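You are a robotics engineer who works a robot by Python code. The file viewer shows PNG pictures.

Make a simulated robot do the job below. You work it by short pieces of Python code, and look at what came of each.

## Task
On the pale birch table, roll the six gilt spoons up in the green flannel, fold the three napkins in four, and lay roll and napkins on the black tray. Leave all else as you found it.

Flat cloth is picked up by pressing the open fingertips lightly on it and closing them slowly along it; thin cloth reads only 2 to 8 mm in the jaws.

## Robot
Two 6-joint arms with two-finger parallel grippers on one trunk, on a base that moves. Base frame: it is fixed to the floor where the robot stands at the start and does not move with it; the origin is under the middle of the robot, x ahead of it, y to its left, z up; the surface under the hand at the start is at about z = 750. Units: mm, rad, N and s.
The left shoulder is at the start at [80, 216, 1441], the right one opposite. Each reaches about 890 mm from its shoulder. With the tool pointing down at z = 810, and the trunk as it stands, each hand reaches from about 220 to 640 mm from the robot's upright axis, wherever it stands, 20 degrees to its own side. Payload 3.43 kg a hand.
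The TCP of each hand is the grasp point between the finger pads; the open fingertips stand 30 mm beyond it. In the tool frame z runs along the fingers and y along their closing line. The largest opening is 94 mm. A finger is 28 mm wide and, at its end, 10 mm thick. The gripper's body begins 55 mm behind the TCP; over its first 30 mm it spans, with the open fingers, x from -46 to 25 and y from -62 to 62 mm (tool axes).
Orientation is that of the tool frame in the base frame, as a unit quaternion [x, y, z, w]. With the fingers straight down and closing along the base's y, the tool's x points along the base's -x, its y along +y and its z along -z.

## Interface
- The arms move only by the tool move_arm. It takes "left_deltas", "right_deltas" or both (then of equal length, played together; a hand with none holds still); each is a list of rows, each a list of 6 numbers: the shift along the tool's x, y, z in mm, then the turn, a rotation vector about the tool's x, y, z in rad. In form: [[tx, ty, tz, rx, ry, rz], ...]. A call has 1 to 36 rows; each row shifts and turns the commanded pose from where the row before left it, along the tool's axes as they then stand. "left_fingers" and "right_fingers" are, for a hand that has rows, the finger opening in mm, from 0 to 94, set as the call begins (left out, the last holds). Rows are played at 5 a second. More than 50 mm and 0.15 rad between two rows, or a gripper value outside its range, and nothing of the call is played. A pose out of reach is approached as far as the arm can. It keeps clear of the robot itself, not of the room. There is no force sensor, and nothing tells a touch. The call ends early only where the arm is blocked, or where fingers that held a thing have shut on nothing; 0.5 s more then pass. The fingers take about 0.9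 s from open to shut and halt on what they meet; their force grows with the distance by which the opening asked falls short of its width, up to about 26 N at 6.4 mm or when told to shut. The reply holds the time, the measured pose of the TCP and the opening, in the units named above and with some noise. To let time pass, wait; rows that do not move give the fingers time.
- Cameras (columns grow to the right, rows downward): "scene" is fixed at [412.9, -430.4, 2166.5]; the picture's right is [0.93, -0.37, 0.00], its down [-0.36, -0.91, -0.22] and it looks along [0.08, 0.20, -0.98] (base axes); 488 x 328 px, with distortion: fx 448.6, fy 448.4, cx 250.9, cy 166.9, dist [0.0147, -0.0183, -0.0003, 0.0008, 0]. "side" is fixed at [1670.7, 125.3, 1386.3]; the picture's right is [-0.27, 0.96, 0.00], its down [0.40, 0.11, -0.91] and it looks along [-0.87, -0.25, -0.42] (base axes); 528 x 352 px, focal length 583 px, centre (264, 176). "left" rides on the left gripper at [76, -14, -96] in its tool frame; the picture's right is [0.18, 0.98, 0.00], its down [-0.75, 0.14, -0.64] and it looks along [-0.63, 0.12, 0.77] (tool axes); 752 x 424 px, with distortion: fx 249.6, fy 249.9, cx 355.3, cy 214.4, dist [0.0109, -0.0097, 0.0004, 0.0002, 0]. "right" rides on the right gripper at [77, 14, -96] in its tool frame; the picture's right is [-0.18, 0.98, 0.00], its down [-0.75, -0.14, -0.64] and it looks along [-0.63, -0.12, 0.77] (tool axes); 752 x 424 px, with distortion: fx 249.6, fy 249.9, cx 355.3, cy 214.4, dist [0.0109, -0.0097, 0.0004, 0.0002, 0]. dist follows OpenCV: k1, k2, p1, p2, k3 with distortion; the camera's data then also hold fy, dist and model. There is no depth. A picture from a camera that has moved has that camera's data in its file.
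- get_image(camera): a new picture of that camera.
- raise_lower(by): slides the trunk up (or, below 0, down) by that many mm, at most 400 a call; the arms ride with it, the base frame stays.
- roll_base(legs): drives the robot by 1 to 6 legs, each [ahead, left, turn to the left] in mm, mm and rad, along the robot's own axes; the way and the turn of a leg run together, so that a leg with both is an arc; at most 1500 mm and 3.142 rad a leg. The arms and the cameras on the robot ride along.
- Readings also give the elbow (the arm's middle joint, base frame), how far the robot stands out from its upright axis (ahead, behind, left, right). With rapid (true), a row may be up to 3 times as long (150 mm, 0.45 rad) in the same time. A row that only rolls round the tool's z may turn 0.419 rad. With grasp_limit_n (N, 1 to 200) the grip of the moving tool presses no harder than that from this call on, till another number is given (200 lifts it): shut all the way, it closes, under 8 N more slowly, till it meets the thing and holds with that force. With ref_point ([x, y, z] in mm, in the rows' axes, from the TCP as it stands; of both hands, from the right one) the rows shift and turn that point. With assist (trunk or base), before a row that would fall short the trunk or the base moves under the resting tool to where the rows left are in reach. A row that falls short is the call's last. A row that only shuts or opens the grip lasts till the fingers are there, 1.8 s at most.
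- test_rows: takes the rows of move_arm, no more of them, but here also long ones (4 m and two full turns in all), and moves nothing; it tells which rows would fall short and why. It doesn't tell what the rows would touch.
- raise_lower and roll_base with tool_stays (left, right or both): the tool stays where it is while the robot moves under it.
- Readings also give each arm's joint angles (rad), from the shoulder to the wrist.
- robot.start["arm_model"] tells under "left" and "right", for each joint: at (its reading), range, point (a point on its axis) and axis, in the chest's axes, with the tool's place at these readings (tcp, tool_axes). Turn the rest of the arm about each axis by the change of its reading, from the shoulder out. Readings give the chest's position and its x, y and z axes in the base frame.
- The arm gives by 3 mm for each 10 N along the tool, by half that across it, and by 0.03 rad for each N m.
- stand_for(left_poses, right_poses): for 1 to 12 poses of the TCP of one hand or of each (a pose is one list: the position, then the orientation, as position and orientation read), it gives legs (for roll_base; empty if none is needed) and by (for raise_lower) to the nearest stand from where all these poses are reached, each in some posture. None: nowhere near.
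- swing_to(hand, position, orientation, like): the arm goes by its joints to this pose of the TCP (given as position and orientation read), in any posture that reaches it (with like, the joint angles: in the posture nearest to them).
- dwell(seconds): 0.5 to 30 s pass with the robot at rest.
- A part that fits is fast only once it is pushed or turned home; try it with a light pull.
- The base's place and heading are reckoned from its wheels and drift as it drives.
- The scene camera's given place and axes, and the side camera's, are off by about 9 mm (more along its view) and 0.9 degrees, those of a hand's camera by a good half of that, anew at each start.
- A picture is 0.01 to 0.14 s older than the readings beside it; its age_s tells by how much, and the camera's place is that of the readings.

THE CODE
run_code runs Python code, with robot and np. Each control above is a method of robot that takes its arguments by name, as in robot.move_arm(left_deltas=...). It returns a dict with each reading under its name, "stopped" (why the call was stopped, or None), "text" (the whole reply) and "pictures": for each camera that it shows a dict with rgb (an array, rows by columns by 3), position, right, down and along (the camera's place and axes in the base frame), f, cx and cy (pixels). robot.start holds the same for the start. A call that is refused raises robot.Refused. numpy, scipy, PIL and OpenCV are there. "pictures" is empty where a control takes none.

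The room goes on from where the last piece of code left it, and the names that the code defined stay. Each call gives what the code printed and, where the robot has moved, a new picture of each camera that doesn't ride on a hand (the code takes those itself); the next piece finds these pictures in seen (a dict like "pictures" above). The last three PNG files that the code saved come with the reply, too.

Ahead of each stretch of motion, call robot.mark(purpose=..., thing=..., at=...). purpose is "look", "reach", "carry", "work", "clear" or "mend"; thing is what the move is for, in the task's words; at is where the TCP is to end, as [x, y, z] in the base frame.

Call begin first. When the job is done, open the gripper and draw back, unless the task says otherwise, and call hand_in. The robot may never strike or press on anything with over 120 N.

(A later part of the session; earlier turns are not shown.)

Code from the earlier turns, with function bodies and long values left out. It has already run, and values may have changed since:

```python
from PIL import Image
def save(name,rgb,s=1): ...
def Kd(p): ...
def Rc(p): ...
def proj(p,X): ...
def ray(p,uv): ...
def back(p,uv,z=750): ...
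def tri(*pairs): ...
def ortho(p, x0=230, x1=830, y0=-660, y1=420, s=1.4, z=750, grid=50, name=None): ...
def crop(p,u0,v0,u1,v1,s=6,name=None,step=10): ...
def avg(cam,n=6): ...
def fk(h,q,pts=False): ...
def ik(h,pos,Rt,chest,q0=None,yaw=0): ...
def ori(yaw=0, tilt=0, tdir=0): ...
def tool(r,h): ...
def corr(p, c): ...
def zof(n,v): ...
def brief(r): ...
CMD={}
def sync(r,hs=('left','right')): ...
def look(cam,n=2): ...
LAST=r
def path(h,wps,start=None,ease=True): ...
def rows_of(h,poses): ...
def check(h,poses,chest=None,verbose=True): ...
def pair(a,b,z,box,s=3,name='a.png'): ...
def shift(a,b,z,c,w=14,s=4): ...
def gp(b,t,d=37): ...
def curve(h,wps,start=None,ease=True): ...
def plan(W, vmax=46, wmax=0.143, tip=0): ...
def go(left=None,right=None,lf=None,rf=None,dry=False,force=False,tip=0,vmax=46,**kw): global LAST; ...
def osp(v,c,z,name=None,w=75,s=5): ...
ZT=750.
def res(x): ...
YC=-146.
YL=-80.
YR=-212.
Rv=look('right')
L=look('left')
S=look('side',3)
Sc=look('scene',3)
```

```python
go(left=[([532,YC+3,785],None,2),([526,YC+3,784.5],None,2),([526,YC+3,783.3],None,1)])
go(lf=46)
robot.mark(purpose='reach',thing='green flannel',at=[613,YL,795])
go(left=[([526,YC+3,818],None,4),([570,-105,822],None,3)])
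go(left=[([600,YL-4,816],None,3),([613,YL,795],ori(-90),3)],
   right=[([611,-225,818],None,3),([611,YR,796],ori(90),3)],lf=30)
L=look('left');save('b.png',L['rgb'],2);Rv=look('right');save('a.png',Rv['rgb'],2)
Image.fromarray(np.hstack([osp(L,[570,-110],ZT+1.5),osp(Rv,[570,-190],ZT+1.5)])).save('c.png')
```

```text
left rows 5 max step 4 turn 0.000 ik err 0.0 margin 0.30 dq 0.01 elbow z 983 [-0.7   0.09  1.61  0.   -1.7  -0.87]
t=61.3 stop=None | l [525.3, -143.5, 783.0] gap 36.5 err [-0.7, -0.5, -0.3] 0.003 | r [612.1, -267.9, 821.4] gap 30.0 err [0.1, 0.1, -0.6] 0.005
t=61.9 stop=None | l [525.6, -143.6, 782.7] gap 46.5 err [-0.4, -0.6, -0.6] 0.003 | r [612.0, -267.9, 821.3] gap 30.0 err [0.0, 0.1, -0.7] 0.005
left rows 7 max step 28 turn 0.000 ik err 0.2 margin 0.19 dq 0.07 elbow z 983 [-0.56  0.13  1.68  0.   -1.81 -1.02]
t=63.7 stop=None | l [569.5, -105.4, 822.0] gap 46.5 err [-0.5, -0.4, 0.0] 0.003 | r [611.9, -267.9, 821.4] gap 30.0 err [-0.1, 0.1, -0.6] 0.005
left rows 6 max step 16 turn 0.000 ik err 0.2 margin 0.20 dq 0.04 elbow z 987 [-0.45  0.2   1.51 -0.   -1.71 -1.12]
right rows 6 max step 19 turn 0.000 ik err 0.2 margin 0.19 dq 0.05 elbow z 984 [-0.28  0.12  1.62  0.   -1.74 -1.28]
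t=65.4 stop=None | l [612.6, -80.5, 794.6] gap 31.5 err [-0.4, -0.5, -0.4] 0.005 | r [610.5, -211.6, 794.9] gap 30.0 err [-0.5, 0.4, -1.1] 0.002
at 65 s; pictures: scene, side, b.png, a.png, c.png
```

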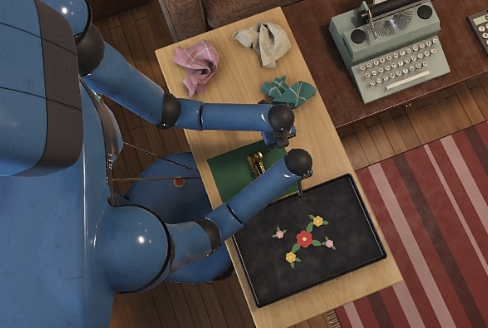

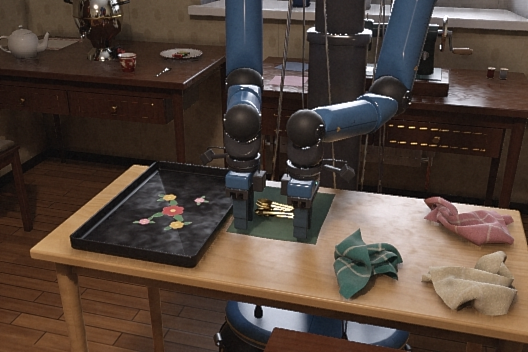

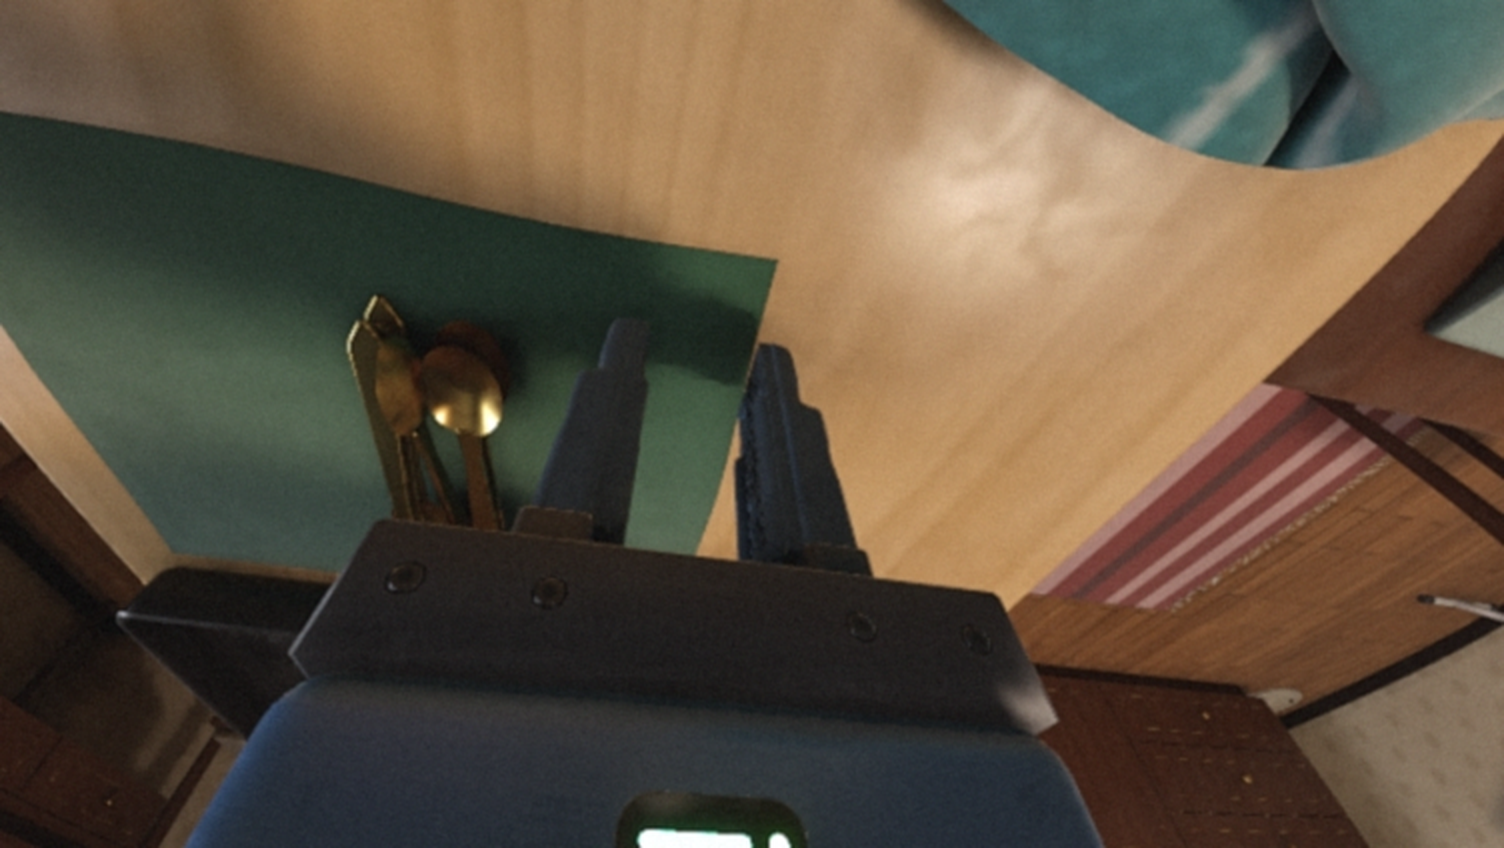

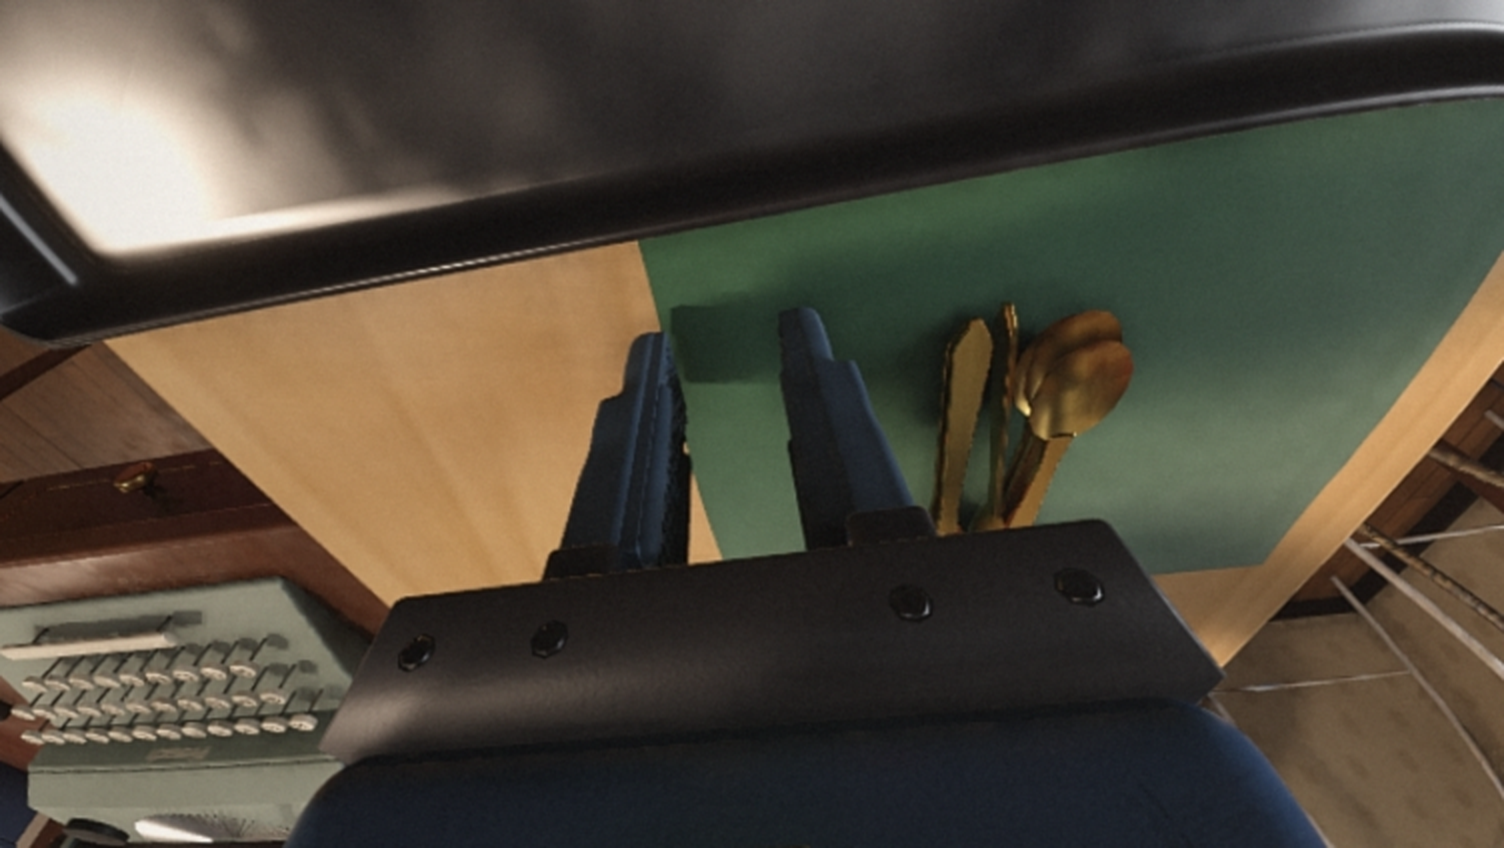

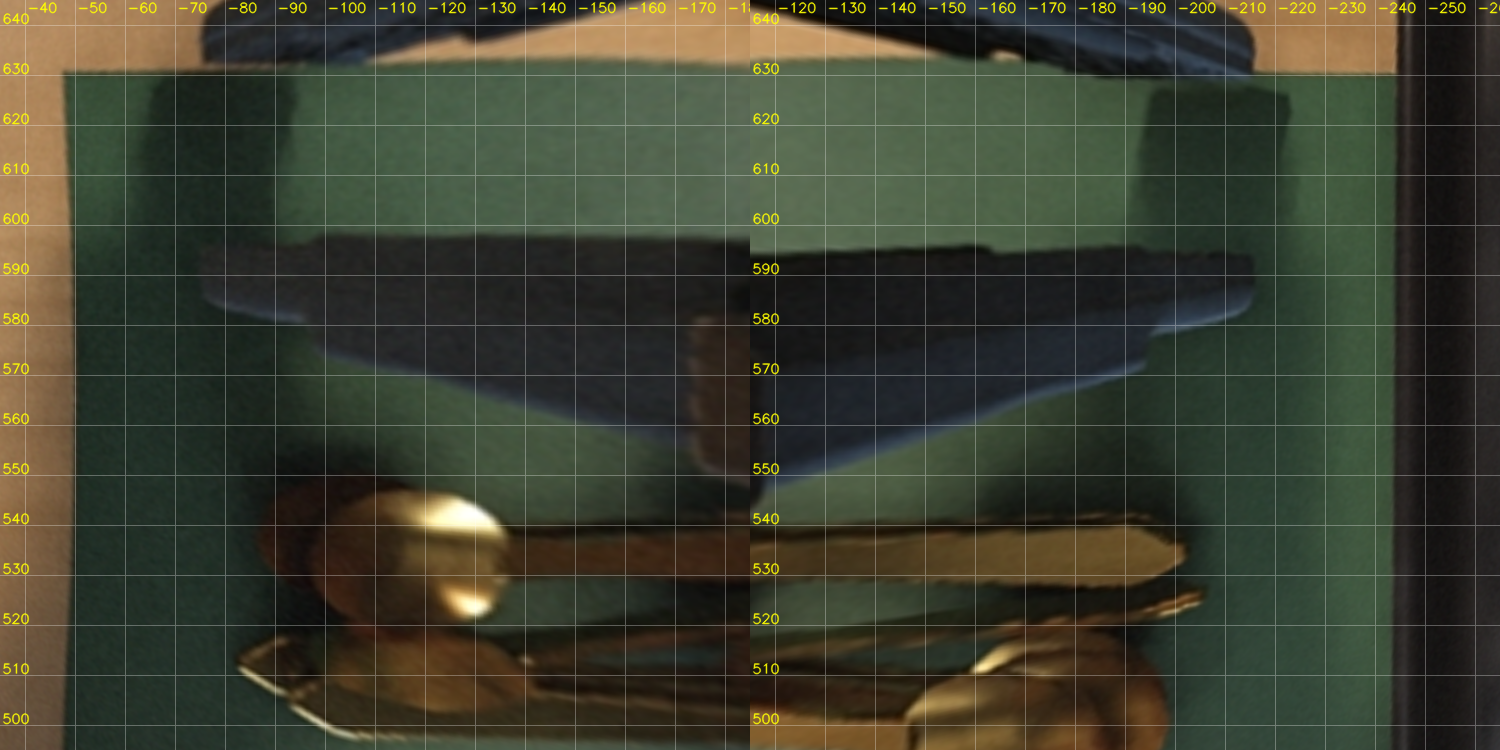

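```python
robot.mark(purpose='work',thing='green flannel',at=[610.5,YL,780.3])
go(left=[([610.7,YL,785],None,2),([610.7,YL,780.3],None,2)],right=[([611,YR,786],None,2),([611,YR,780.8],None,2)])
go(lf=0,rf=0,grasp_limit_n=7)
def hands(box=(230,90,490,300),s=2.9,name='a.png'):
    global L,Rv
    L=look('left');Rv=look('right')
    Image.fromarray(np.hstack([crop(L,*box,s,step=20) if float(s).is_integer() else crop(L,*box,s,step=20),crop(Rv,*box,s,step=20)])).save(name)
def fixed(b1=(200,150,370,270),b2=(180,110,350,230),s=4.6,name='c.png'):
    global S,Sc
    S=look('side',3);Sc=look('scene',3)
    a=crop(S,*b1,s,step=20);b=crop(Sc,*b2,s,step=20);h=min(len(a),len(b))
    Image.fromarray(np.hstack([a[:h],b[:h]])).save(name)
hands();fixed()
```

```text
left rows 4 max step 6 turn 0.000 ik err 0.0 margin 0.31 dq 0.02 elbow z 992 [-0.46  0.19  1.47  0.   -1.66 -1.12]
right rows 4 max step 6 turn 0.000 ik err 0.1 margin 0.28 dq 0.02 elbow z 985 [-0.28  0.11  1.57  0.   -1.69 -1.28]
t=67.2 stop=None | l [610.4, -80.8, 781.2] gap 29.2 err [-0.3, -0.8, 0.9] 0.004 | r [610.9, -211.6, 781.3] gap 30.0 err [-0.1, 0.4, 0.5] 0.005
t=69.6 stop=None | l [610.7, -81.1, 781.1] gap 6.8 err [0.0, -1.1, 0.8] 0.005 | r [611.3, -211.8, 781.4] gap 2.0 err [0.3, 0.2, 0.6] 0.008
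at 70 s; pictures: scene, side, a.png, c.png
```

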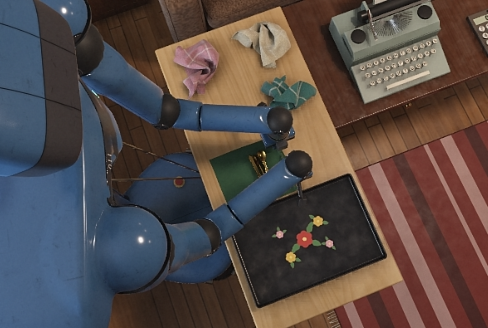

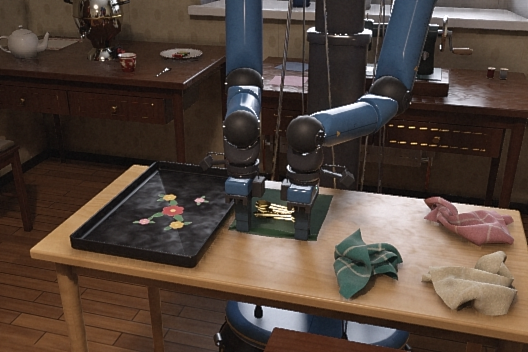

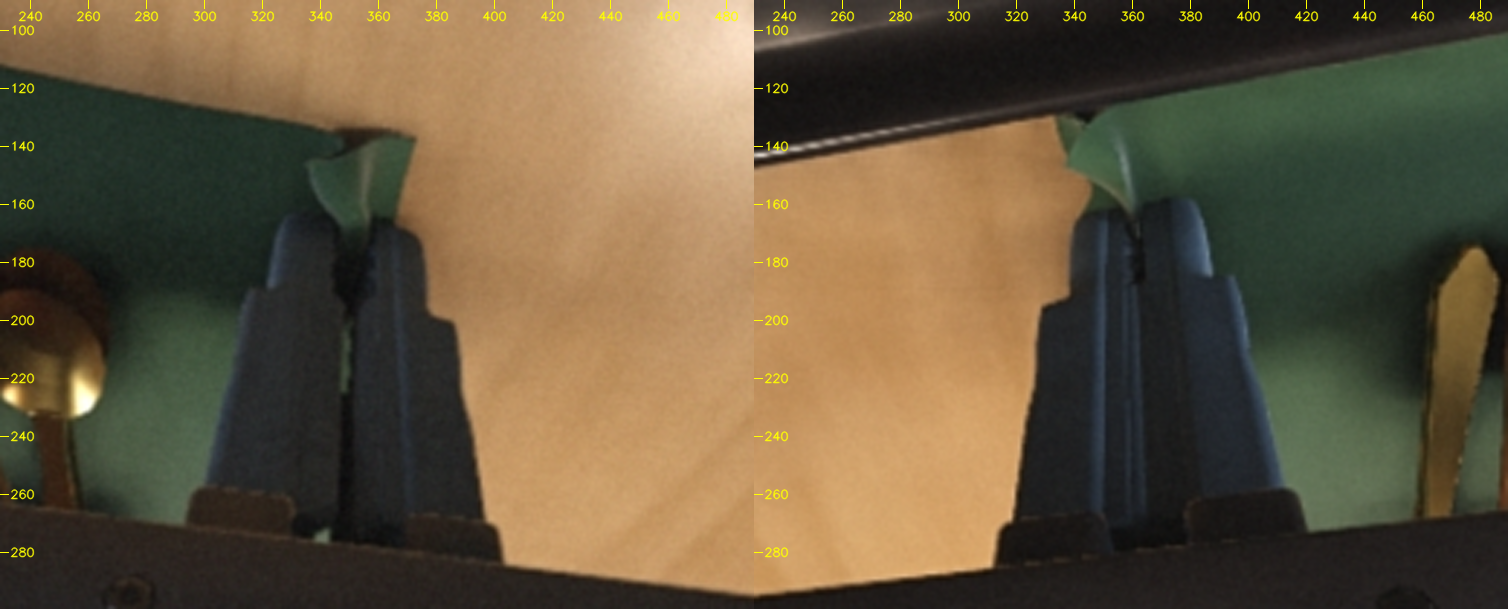

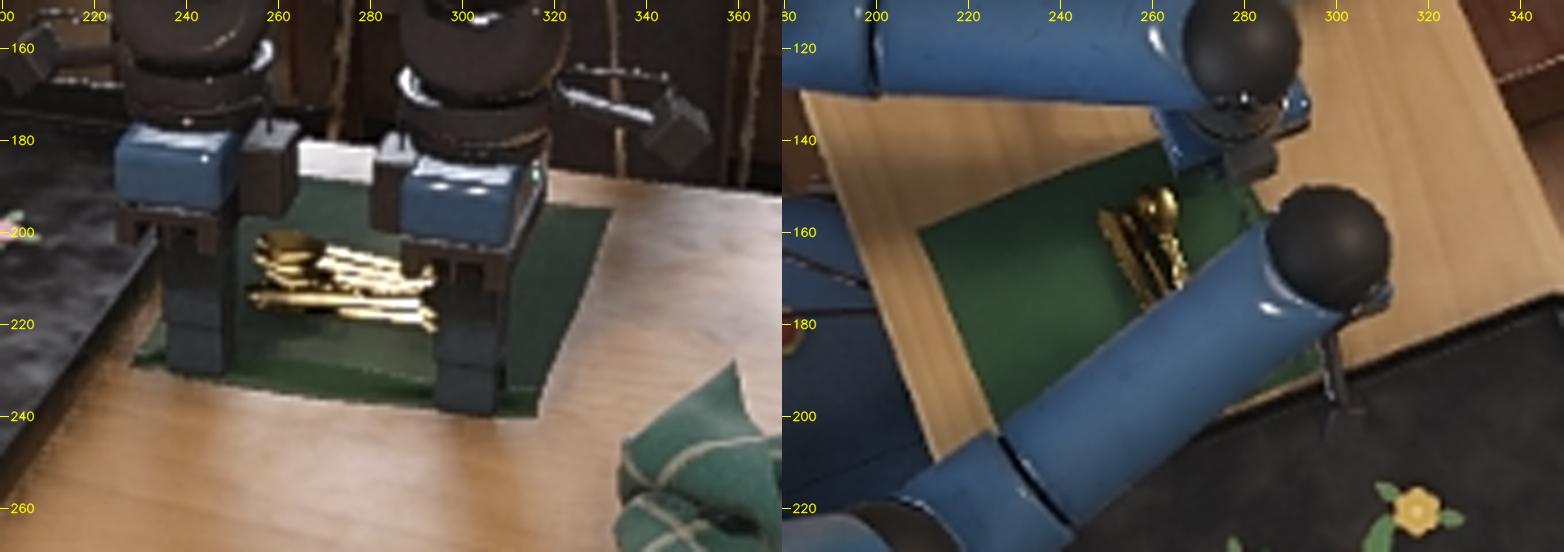

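```python
def both(seq,yl,yr,dxr=0,dzr=.6):
    # seq: (x,z,tilt,n) of the fingertip point; tilt>0: fingers point away from the robot
    l=[([x,yl,z],ori(-90,t,0),n) for x,z,t,n in seq];r_=[([x+dxr,yr,z+dzr],ori(90,t,0),n) for x,z,t,n in seq]
    return dict(left=l,right=r_,tip=30)
seq=[(607,766,5,3),(592,784,18,3),(567,795,35,4),(540,790,50,4)]
go(**both(seq,YL,YR),dry=True)
robot.mark(purpose='work',thing='green flannel',at=[517,YL,809])
go(**both(seq,YL,YR))
hands((150,40,560,300),1.85);fixed()
```

```text
left rows 14 max step 11 turn 0.086 ik err 0.0 margin 0.34 dq 0.13 elbow z 977 [-0.96 -0.34  1.88 -0.78 -1.09 -0.4 ]
right rows 14 max step 11 turn 0.086 ik err 0.1 margin 0.32 dq 0.14 elbow z 977 [-0.71 -0.5   1.99 -0.7  -0.88 -0.58]
14 every row is in reach
left rows 14 max step 11 turn 0.086 ik err 0.0 margin 0.34 dq 0.13 elbow z 977 [-0.96 -0.34  1.88 -0.78 -1.09 -0.4 ]
right rows 14 max step 11 turn 0.086 ik err 0.1 margin 0.32 dq 0.14 elbow z 977 [-0.71 -0.5   1.99 -0.7  -0.88 -0.58]
t=73.0 stop=None | l [516.4, -81.1, 809.1] gap 6.5 err [-0.6, -1.1, -0.2] 0.005 | r [517.2, -211.9, 808.8] gap 2.0 err [0.2, 0.1, -1.1] 0.000
at 73 s; pictures: scene, side, a.png, c.png
```

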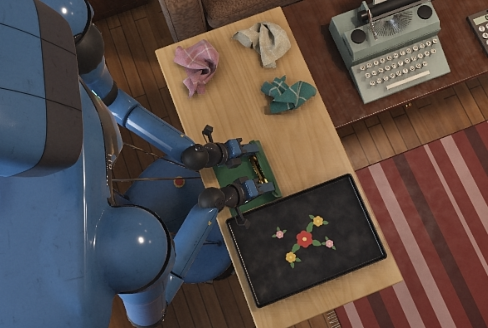

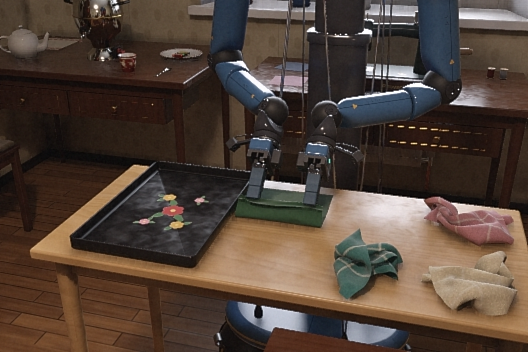

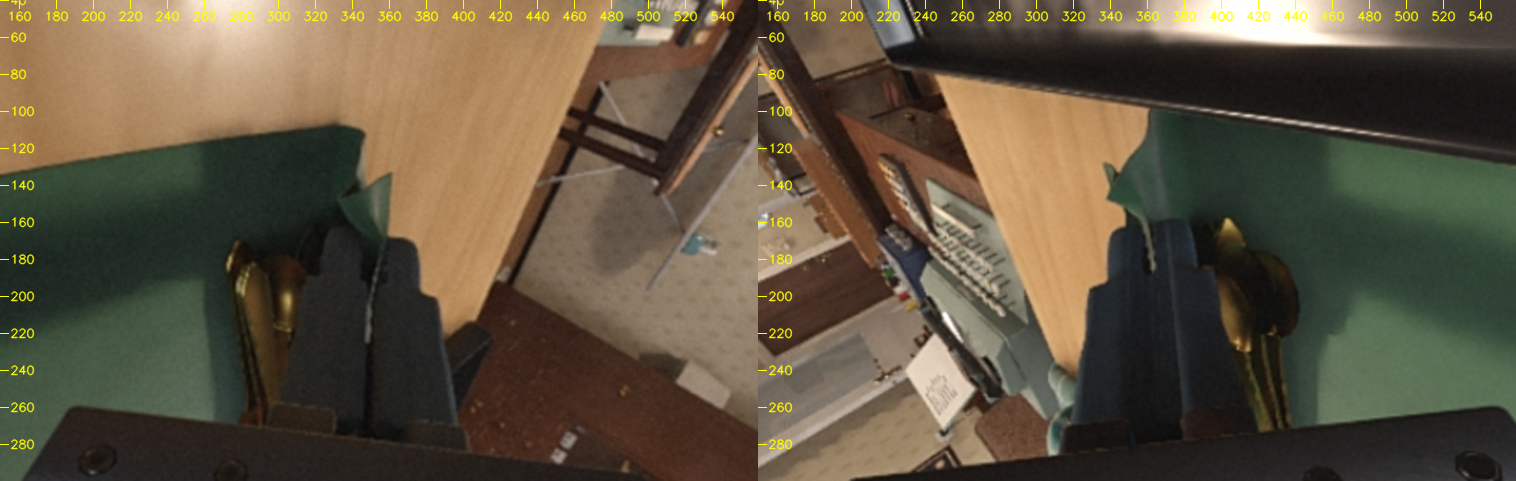

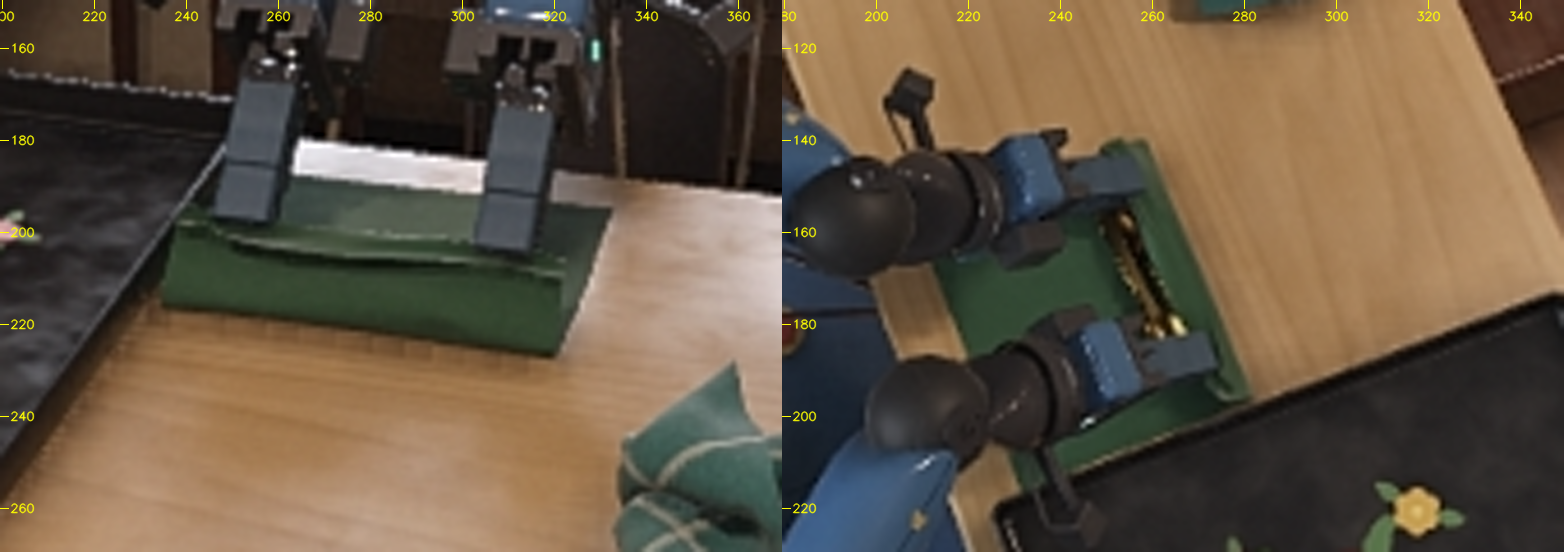

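```python
a=ortho(Sc,370,620,-270,-20,s=3,z=765,grid=20);b=ortho(L,370,620,-270,-20,s=3,z=762,grid=20)
Image.fromarray(np.hstack([a,b])).save('a.png')
a=ortho(Rv,370,620,-270,-20,s=3,z=765,grid=20);b=ortho(S,370,620,-270,-20,s=3,z=752,grid=20)
Image.fromarray(np.hstack([a,b])).save('b.png')
hands((250,90,470,280),3.4,'c.png')
```

```text
at 73 s; pictures: a.png, b.png, c.png
```

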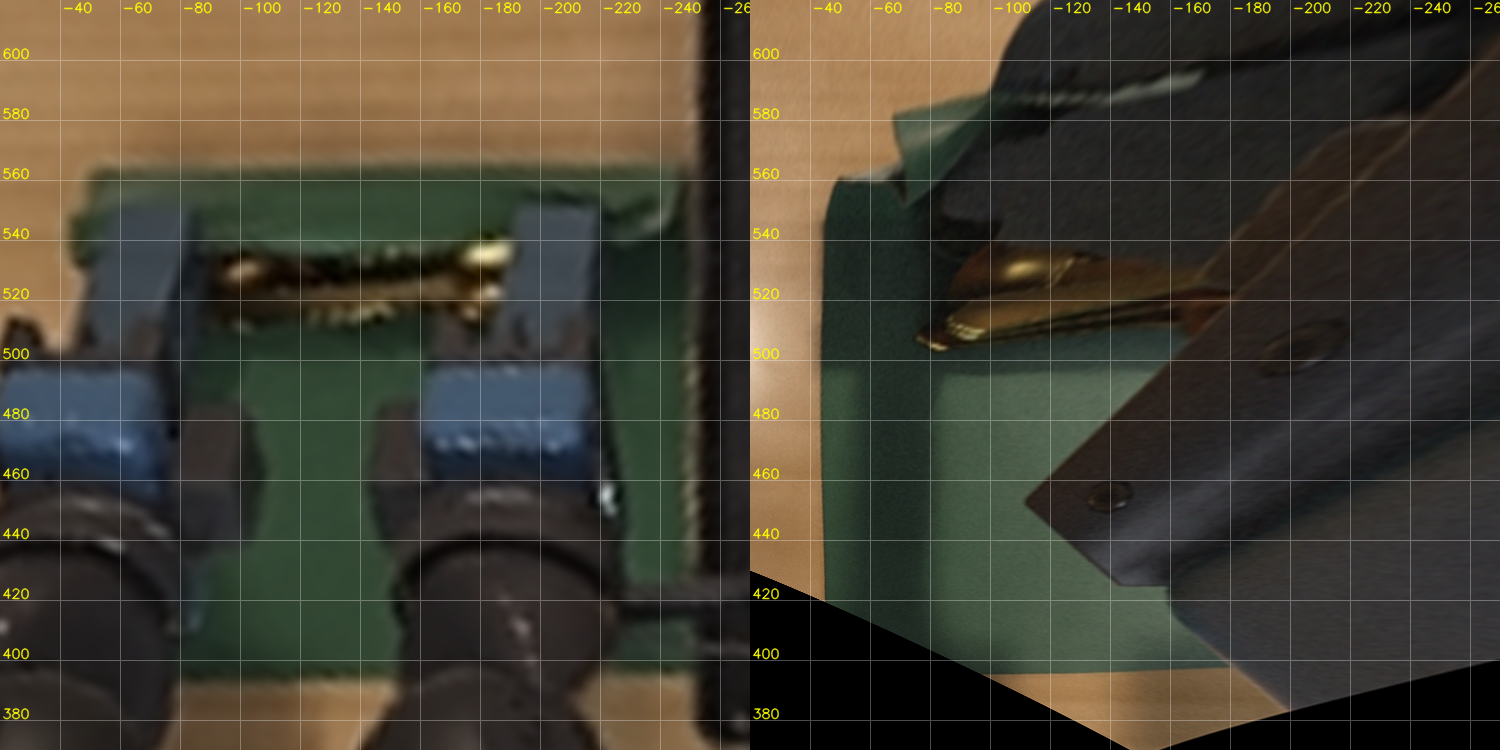

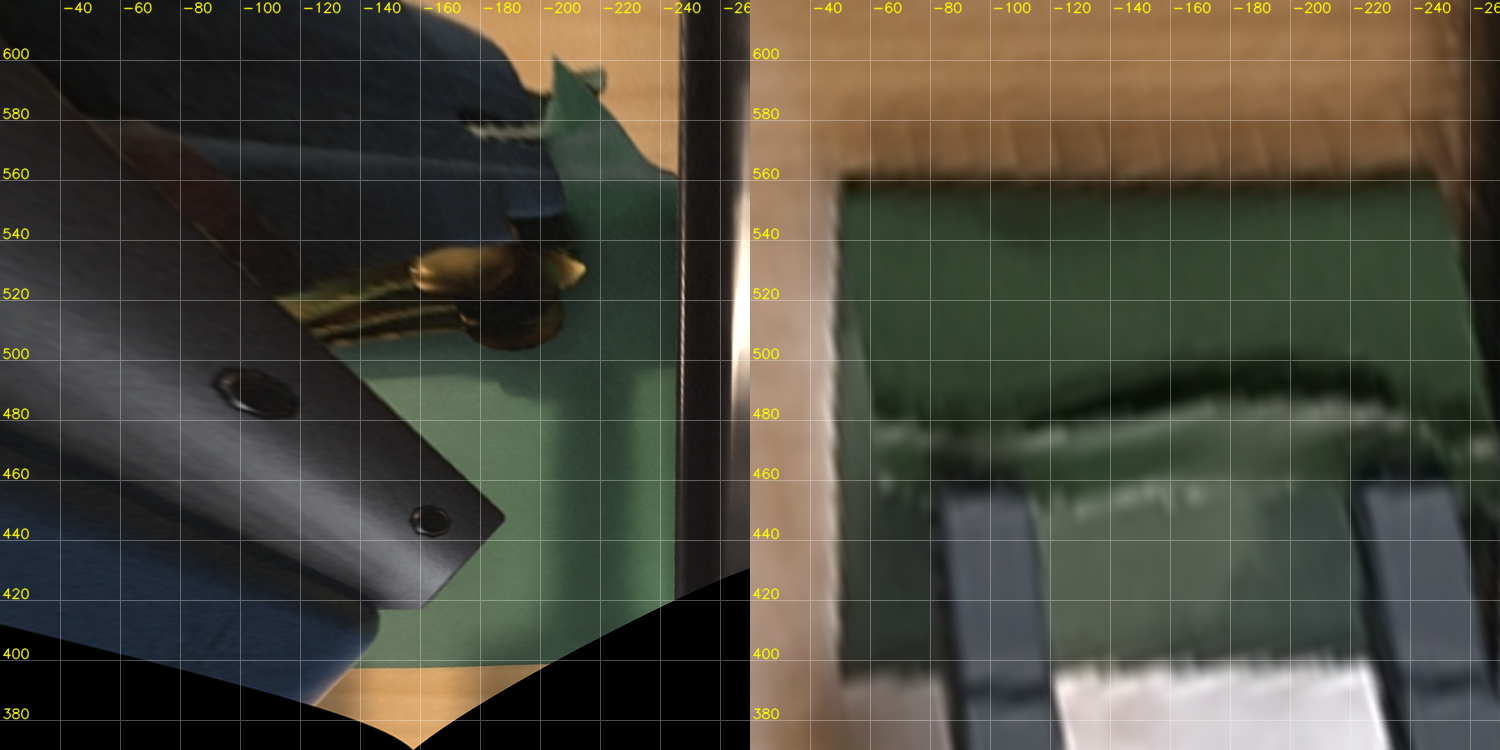

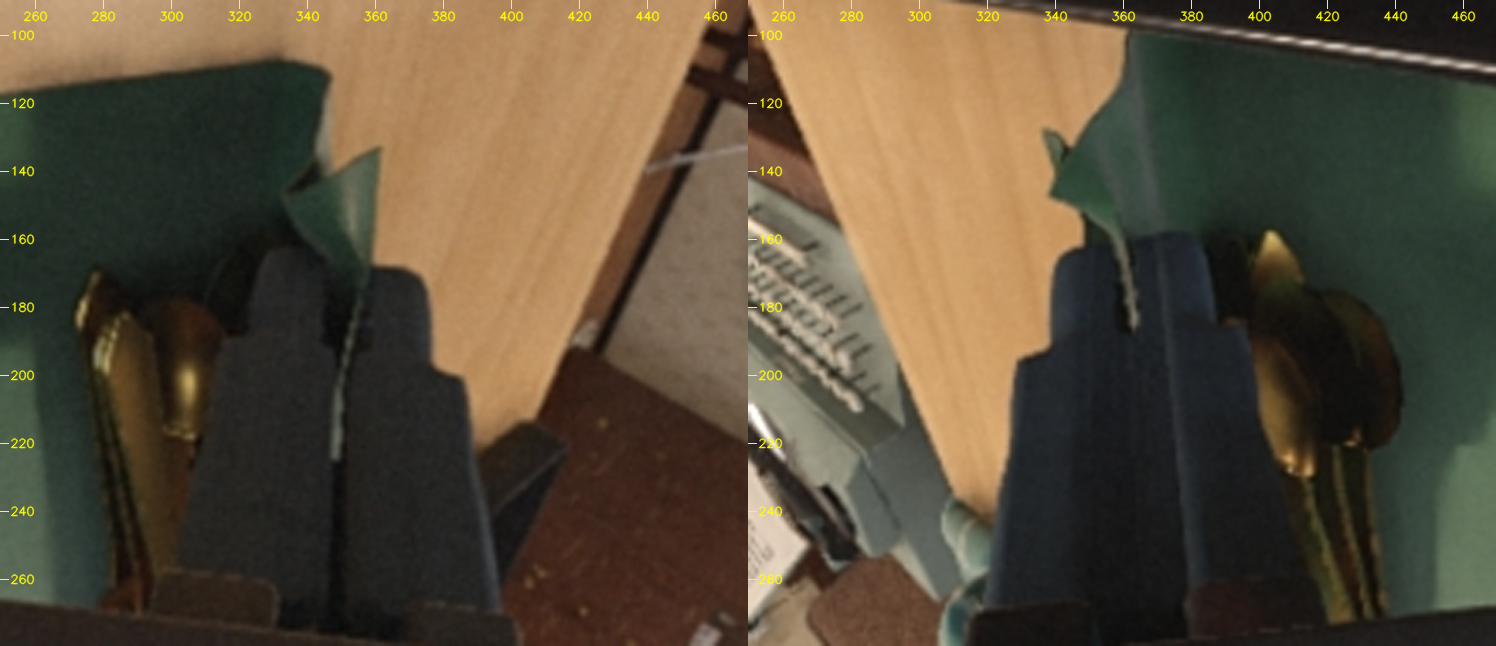

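```python
go(**both([(531,788,53,3)],YL,YR))
robot.mark(purpose='clear',thing='green flannel',at=[470,YL,820])
go(lf=15,rf=15,grasp_limit_n=200)
go(**both([(515,791,53,4),(492,797,50,4)],YL,YR))
hands((200,60,520,290),2.4);fixed()
```

```text
t=74.0 stop=None | l [507.2, -80.6, 805.3] gap 6.5 err [0.2, -0.6, -0.8] 0.003 | r [506.9, -211.7, 805.5] gap 2.0 err [-0.1, 0.3, -1.2] 0.004
t=74.8 stop=None | l [506.8, -80.3, 805.7] gap 14.5 err [-0.2, -0.3, -0.4] 0.003 | r [507.1, -211.5, 807.4] gap 14.5 err [0.1, 0.5, 0.7] 0.005
left rows 8 max step 8 turn 0.018 ik err 0.1 margin 0.61 dq 0.03 elbow z 989 [-1.15 -0.41  1.95 -0.83 -1.23 -0.26]
right rows 8 max step 8 turn 0.018 ik err 0.2 margin 0.51 dq 0.03 elbow z 1009 [-0.93 -0.59  2.06 -0.81 -1.02 -0.35]
t=76.1 stop=None | l [491.2, -80.4, 808.4] gap 14.5 err [22.2, -0.4, -7.9] 0.052 | r [485.4, -211.7, 811.3] gap 15.0 err [16.4, 0.3, -5.6] 0.044
at 76 s; pictures: scene, side, a.png, c.png
```

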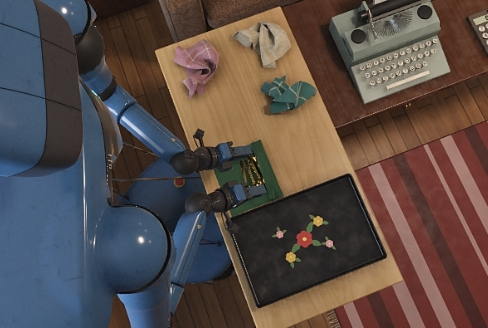

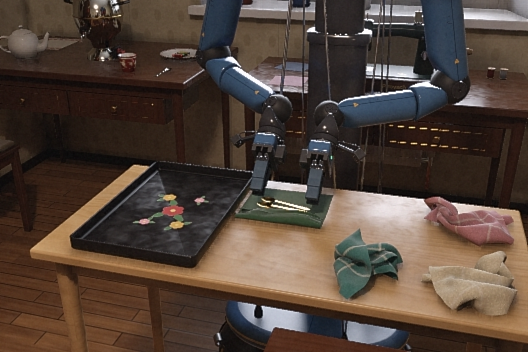

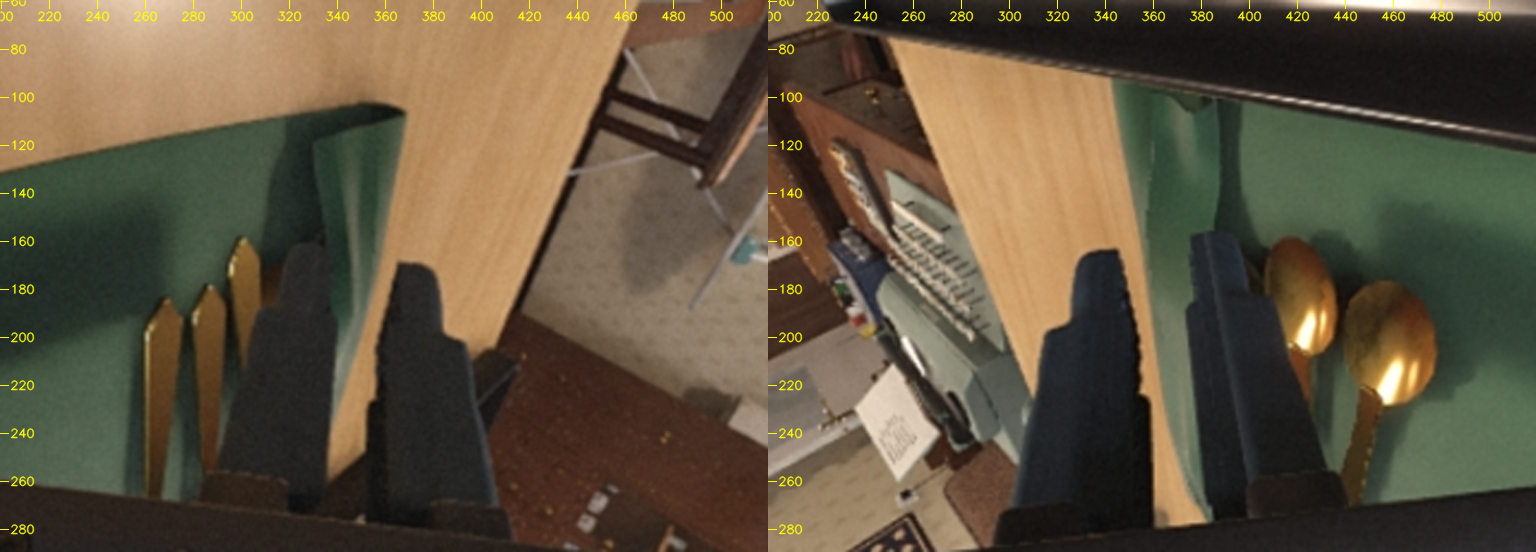

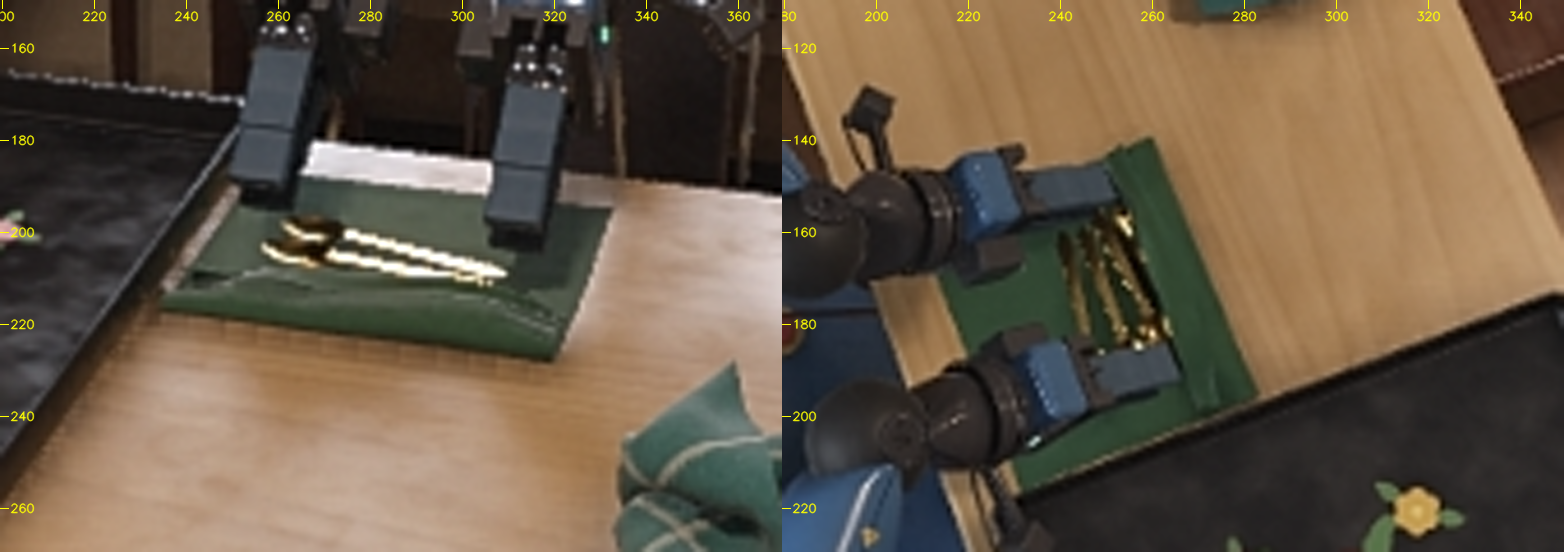

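```python
print(LAST['text'])
a=ortho(Sc,370,620,-270,-20,s=3,z=760,grid=20);b=ortho(L,370,620,-270,-20,s=3,z=758,grid=20)
Image.fromarray(np.hstack([a,b])).save('a.png')
ortho(Rv,370,620,-270,-20,s=3,z=758,grid=20,name='b.png')
crop(S,220,170,345,240,11,'c.png')
```

```text
time_s: 76.1
left_position: [491.2, -80.4, 808.4]
left_orientation: [0.634, 0.632, 0.315, 0.316]
left_finger_gap: 14.5
left_joint angles: [-1.086, -0.387, 0.0, 1.888, -0.887, -1.14, -0.253]
left_elbow: [180.1, 198.0, 991.0]
left hand out of reach, approached as far as the arm can: row 5 (row 5: the arm would meet the robot's body; short by 6.0 mm and 0.0 rad)
right_position: [485.4, -211.7, 811.3]
right_orientation: [0.635, -0.634, 0.314, -0.312]
right_finger_gap: 15.0
right_joint angles: [-0.878, -0.567, 0.0, 2.004, -0.852, -0.951, -0.353]
right_elbow: [126.0, -450.0, 1015.0]
left joints allow a turn about the tool's z of: [2.618, -3.142]
right joints allow a turn about the tool's z of: [3.316, -2.618]
trunk travel left (down, up): [-673.0, 167.0]
robot x, y, heading: [149.7, -111.3, 0.003]
stands out: [380.0, 400.0, 380.0, 420.0]
chest position: [149.0, -109.1, 1340.8]
chest axes: [[1.0, 0.0029, 0.0], [-0.0029, 1.0, 0.0001], [0.0, -0.0001, 1.0]]
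at 76 s; pictures: a.png, b.png, c.png
```

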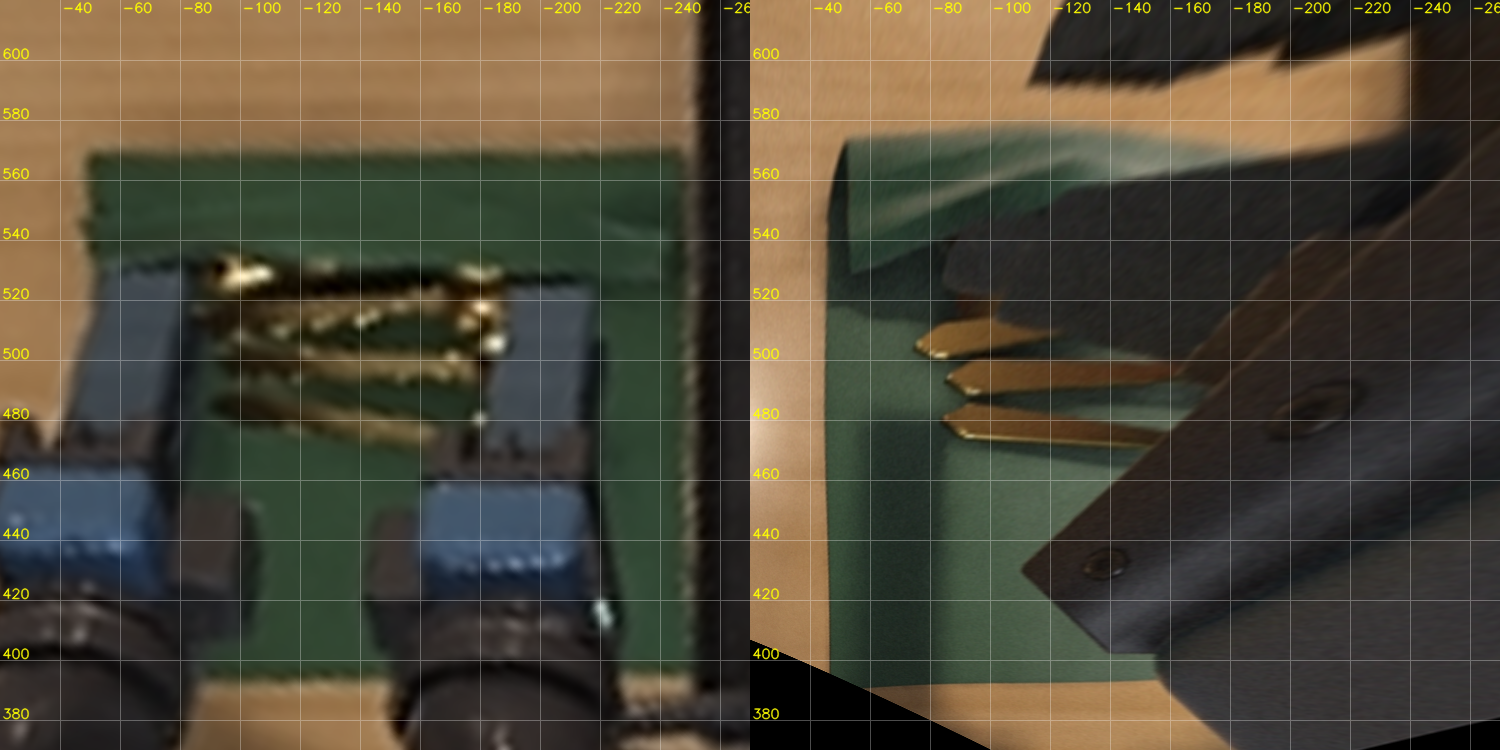

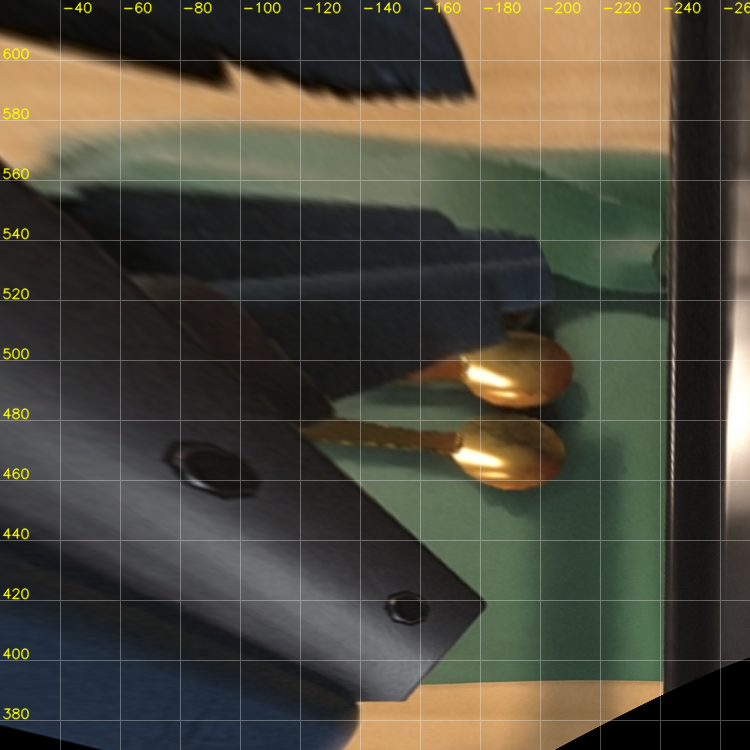

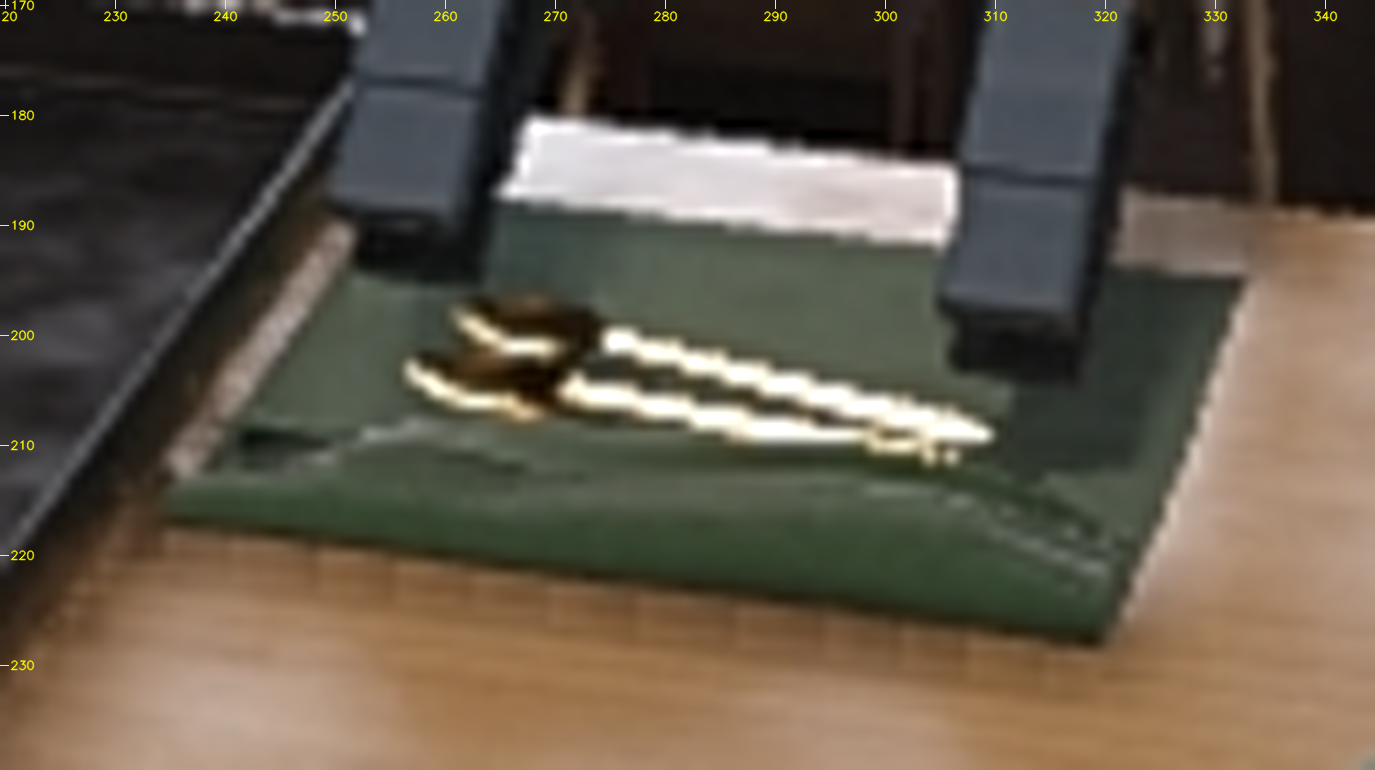

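```python
sync(LAST)
def go(left=None,right=None,lf=None,rf=None,dry=False,force=False,tip=0,vmax=46,**kw):
    global LAST
    W={h:w for h,w in (('left',left),('right',right)) if w is not None}
    if lf is not None and 'left' not in W: W['left']=[(None,None,1)]
    if rf is not None and 'right' not in W: W['right']=[(None,None,1)]
    PP=plan(W,tip=tip,vmax=vmax);a={}
    for h in PP:
        check(h,PP[h],verbose=dry or len(PP[h])>5)
        a[h+'_deltas']=rows_of(h,PP[h])
    n=len(PP[h])
    if n<=36: tx=robot.test_rows(**a)['text']
    else:
        k=-(-n//36);tx=robot.test_rows(**{h+'_deltas':rows_of(h,PP[h][::-1][::k][::-1]) for h in PP})['text']
    ok='every row is in reach' in tx
    if dry or not ok: print(n,'rows:',tx[:900])
    if dry: return PP
    if not ok and not force: raise Exception('not in reach; nothing moved')
    for i in range(0,n,36):
        b={k:v[i:i+36] for k,v in a.items()}
        if lf is not None and i==0: b['left_fingers']=lf
        if rf is not None and i==0: b['right_fingers']=rf
        r=robot.move_arm(**b,**kw)
        for h in PP: CMD[h]=PP[h][min(i+36,n)-1]
        LAST=r;brief(r)
        if r['stopped'] or 'out of reach' in r['text']:
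            print(r['text']);sync(r,list(PP));raise Exception('stopped')
    return r
robot.mark(purpose='mend',thing='gilt spoons',at=[505,YC,830])
go(left=[([521,-84,806],ori(-90,42,0),3),([515,-125,815],ori(-90,22,0),5),([512,YC,805],ori(-90,14,0),3)],
   right=[([520,-222,812],ori(90,42,0),3),([490,-275,815],ori(90,12,0),5),([470,-295,808],ori(90,0,0),3)],tip=30)
L=look('left');save('b.png',L['rgb'],2)
ortho(L,370,620,-270,-20,s=4,z=760,grid=20,name='a.png');fixed()
```

```text
left rows 11 max step 10 turn 0.079 ik err 0.1 margin 0.31 dq 0.13 elbow z 977 [-0.84 -0.03  1.89 -0.18 -1.69 -0.77]
right rows 11 max step 13 turn 0.117 ik err 0.2 margin 0.13 dq 0.19 elbow z 984 [-0.12 -0.3   2.17  0.   -1.87 -1.45]
t=78.9 stop=None | l [504.7, -146.2, 834.5] gap 14.5 err [-0.0, -0.2, 0.4] 0.002 | r [469.1, -295.0, 837.7] gap 15.0 err [-0.9, 0.0, -0.3] 0.003
at 79 s; pictures: scene, side, b.png, a.png, c.png
```

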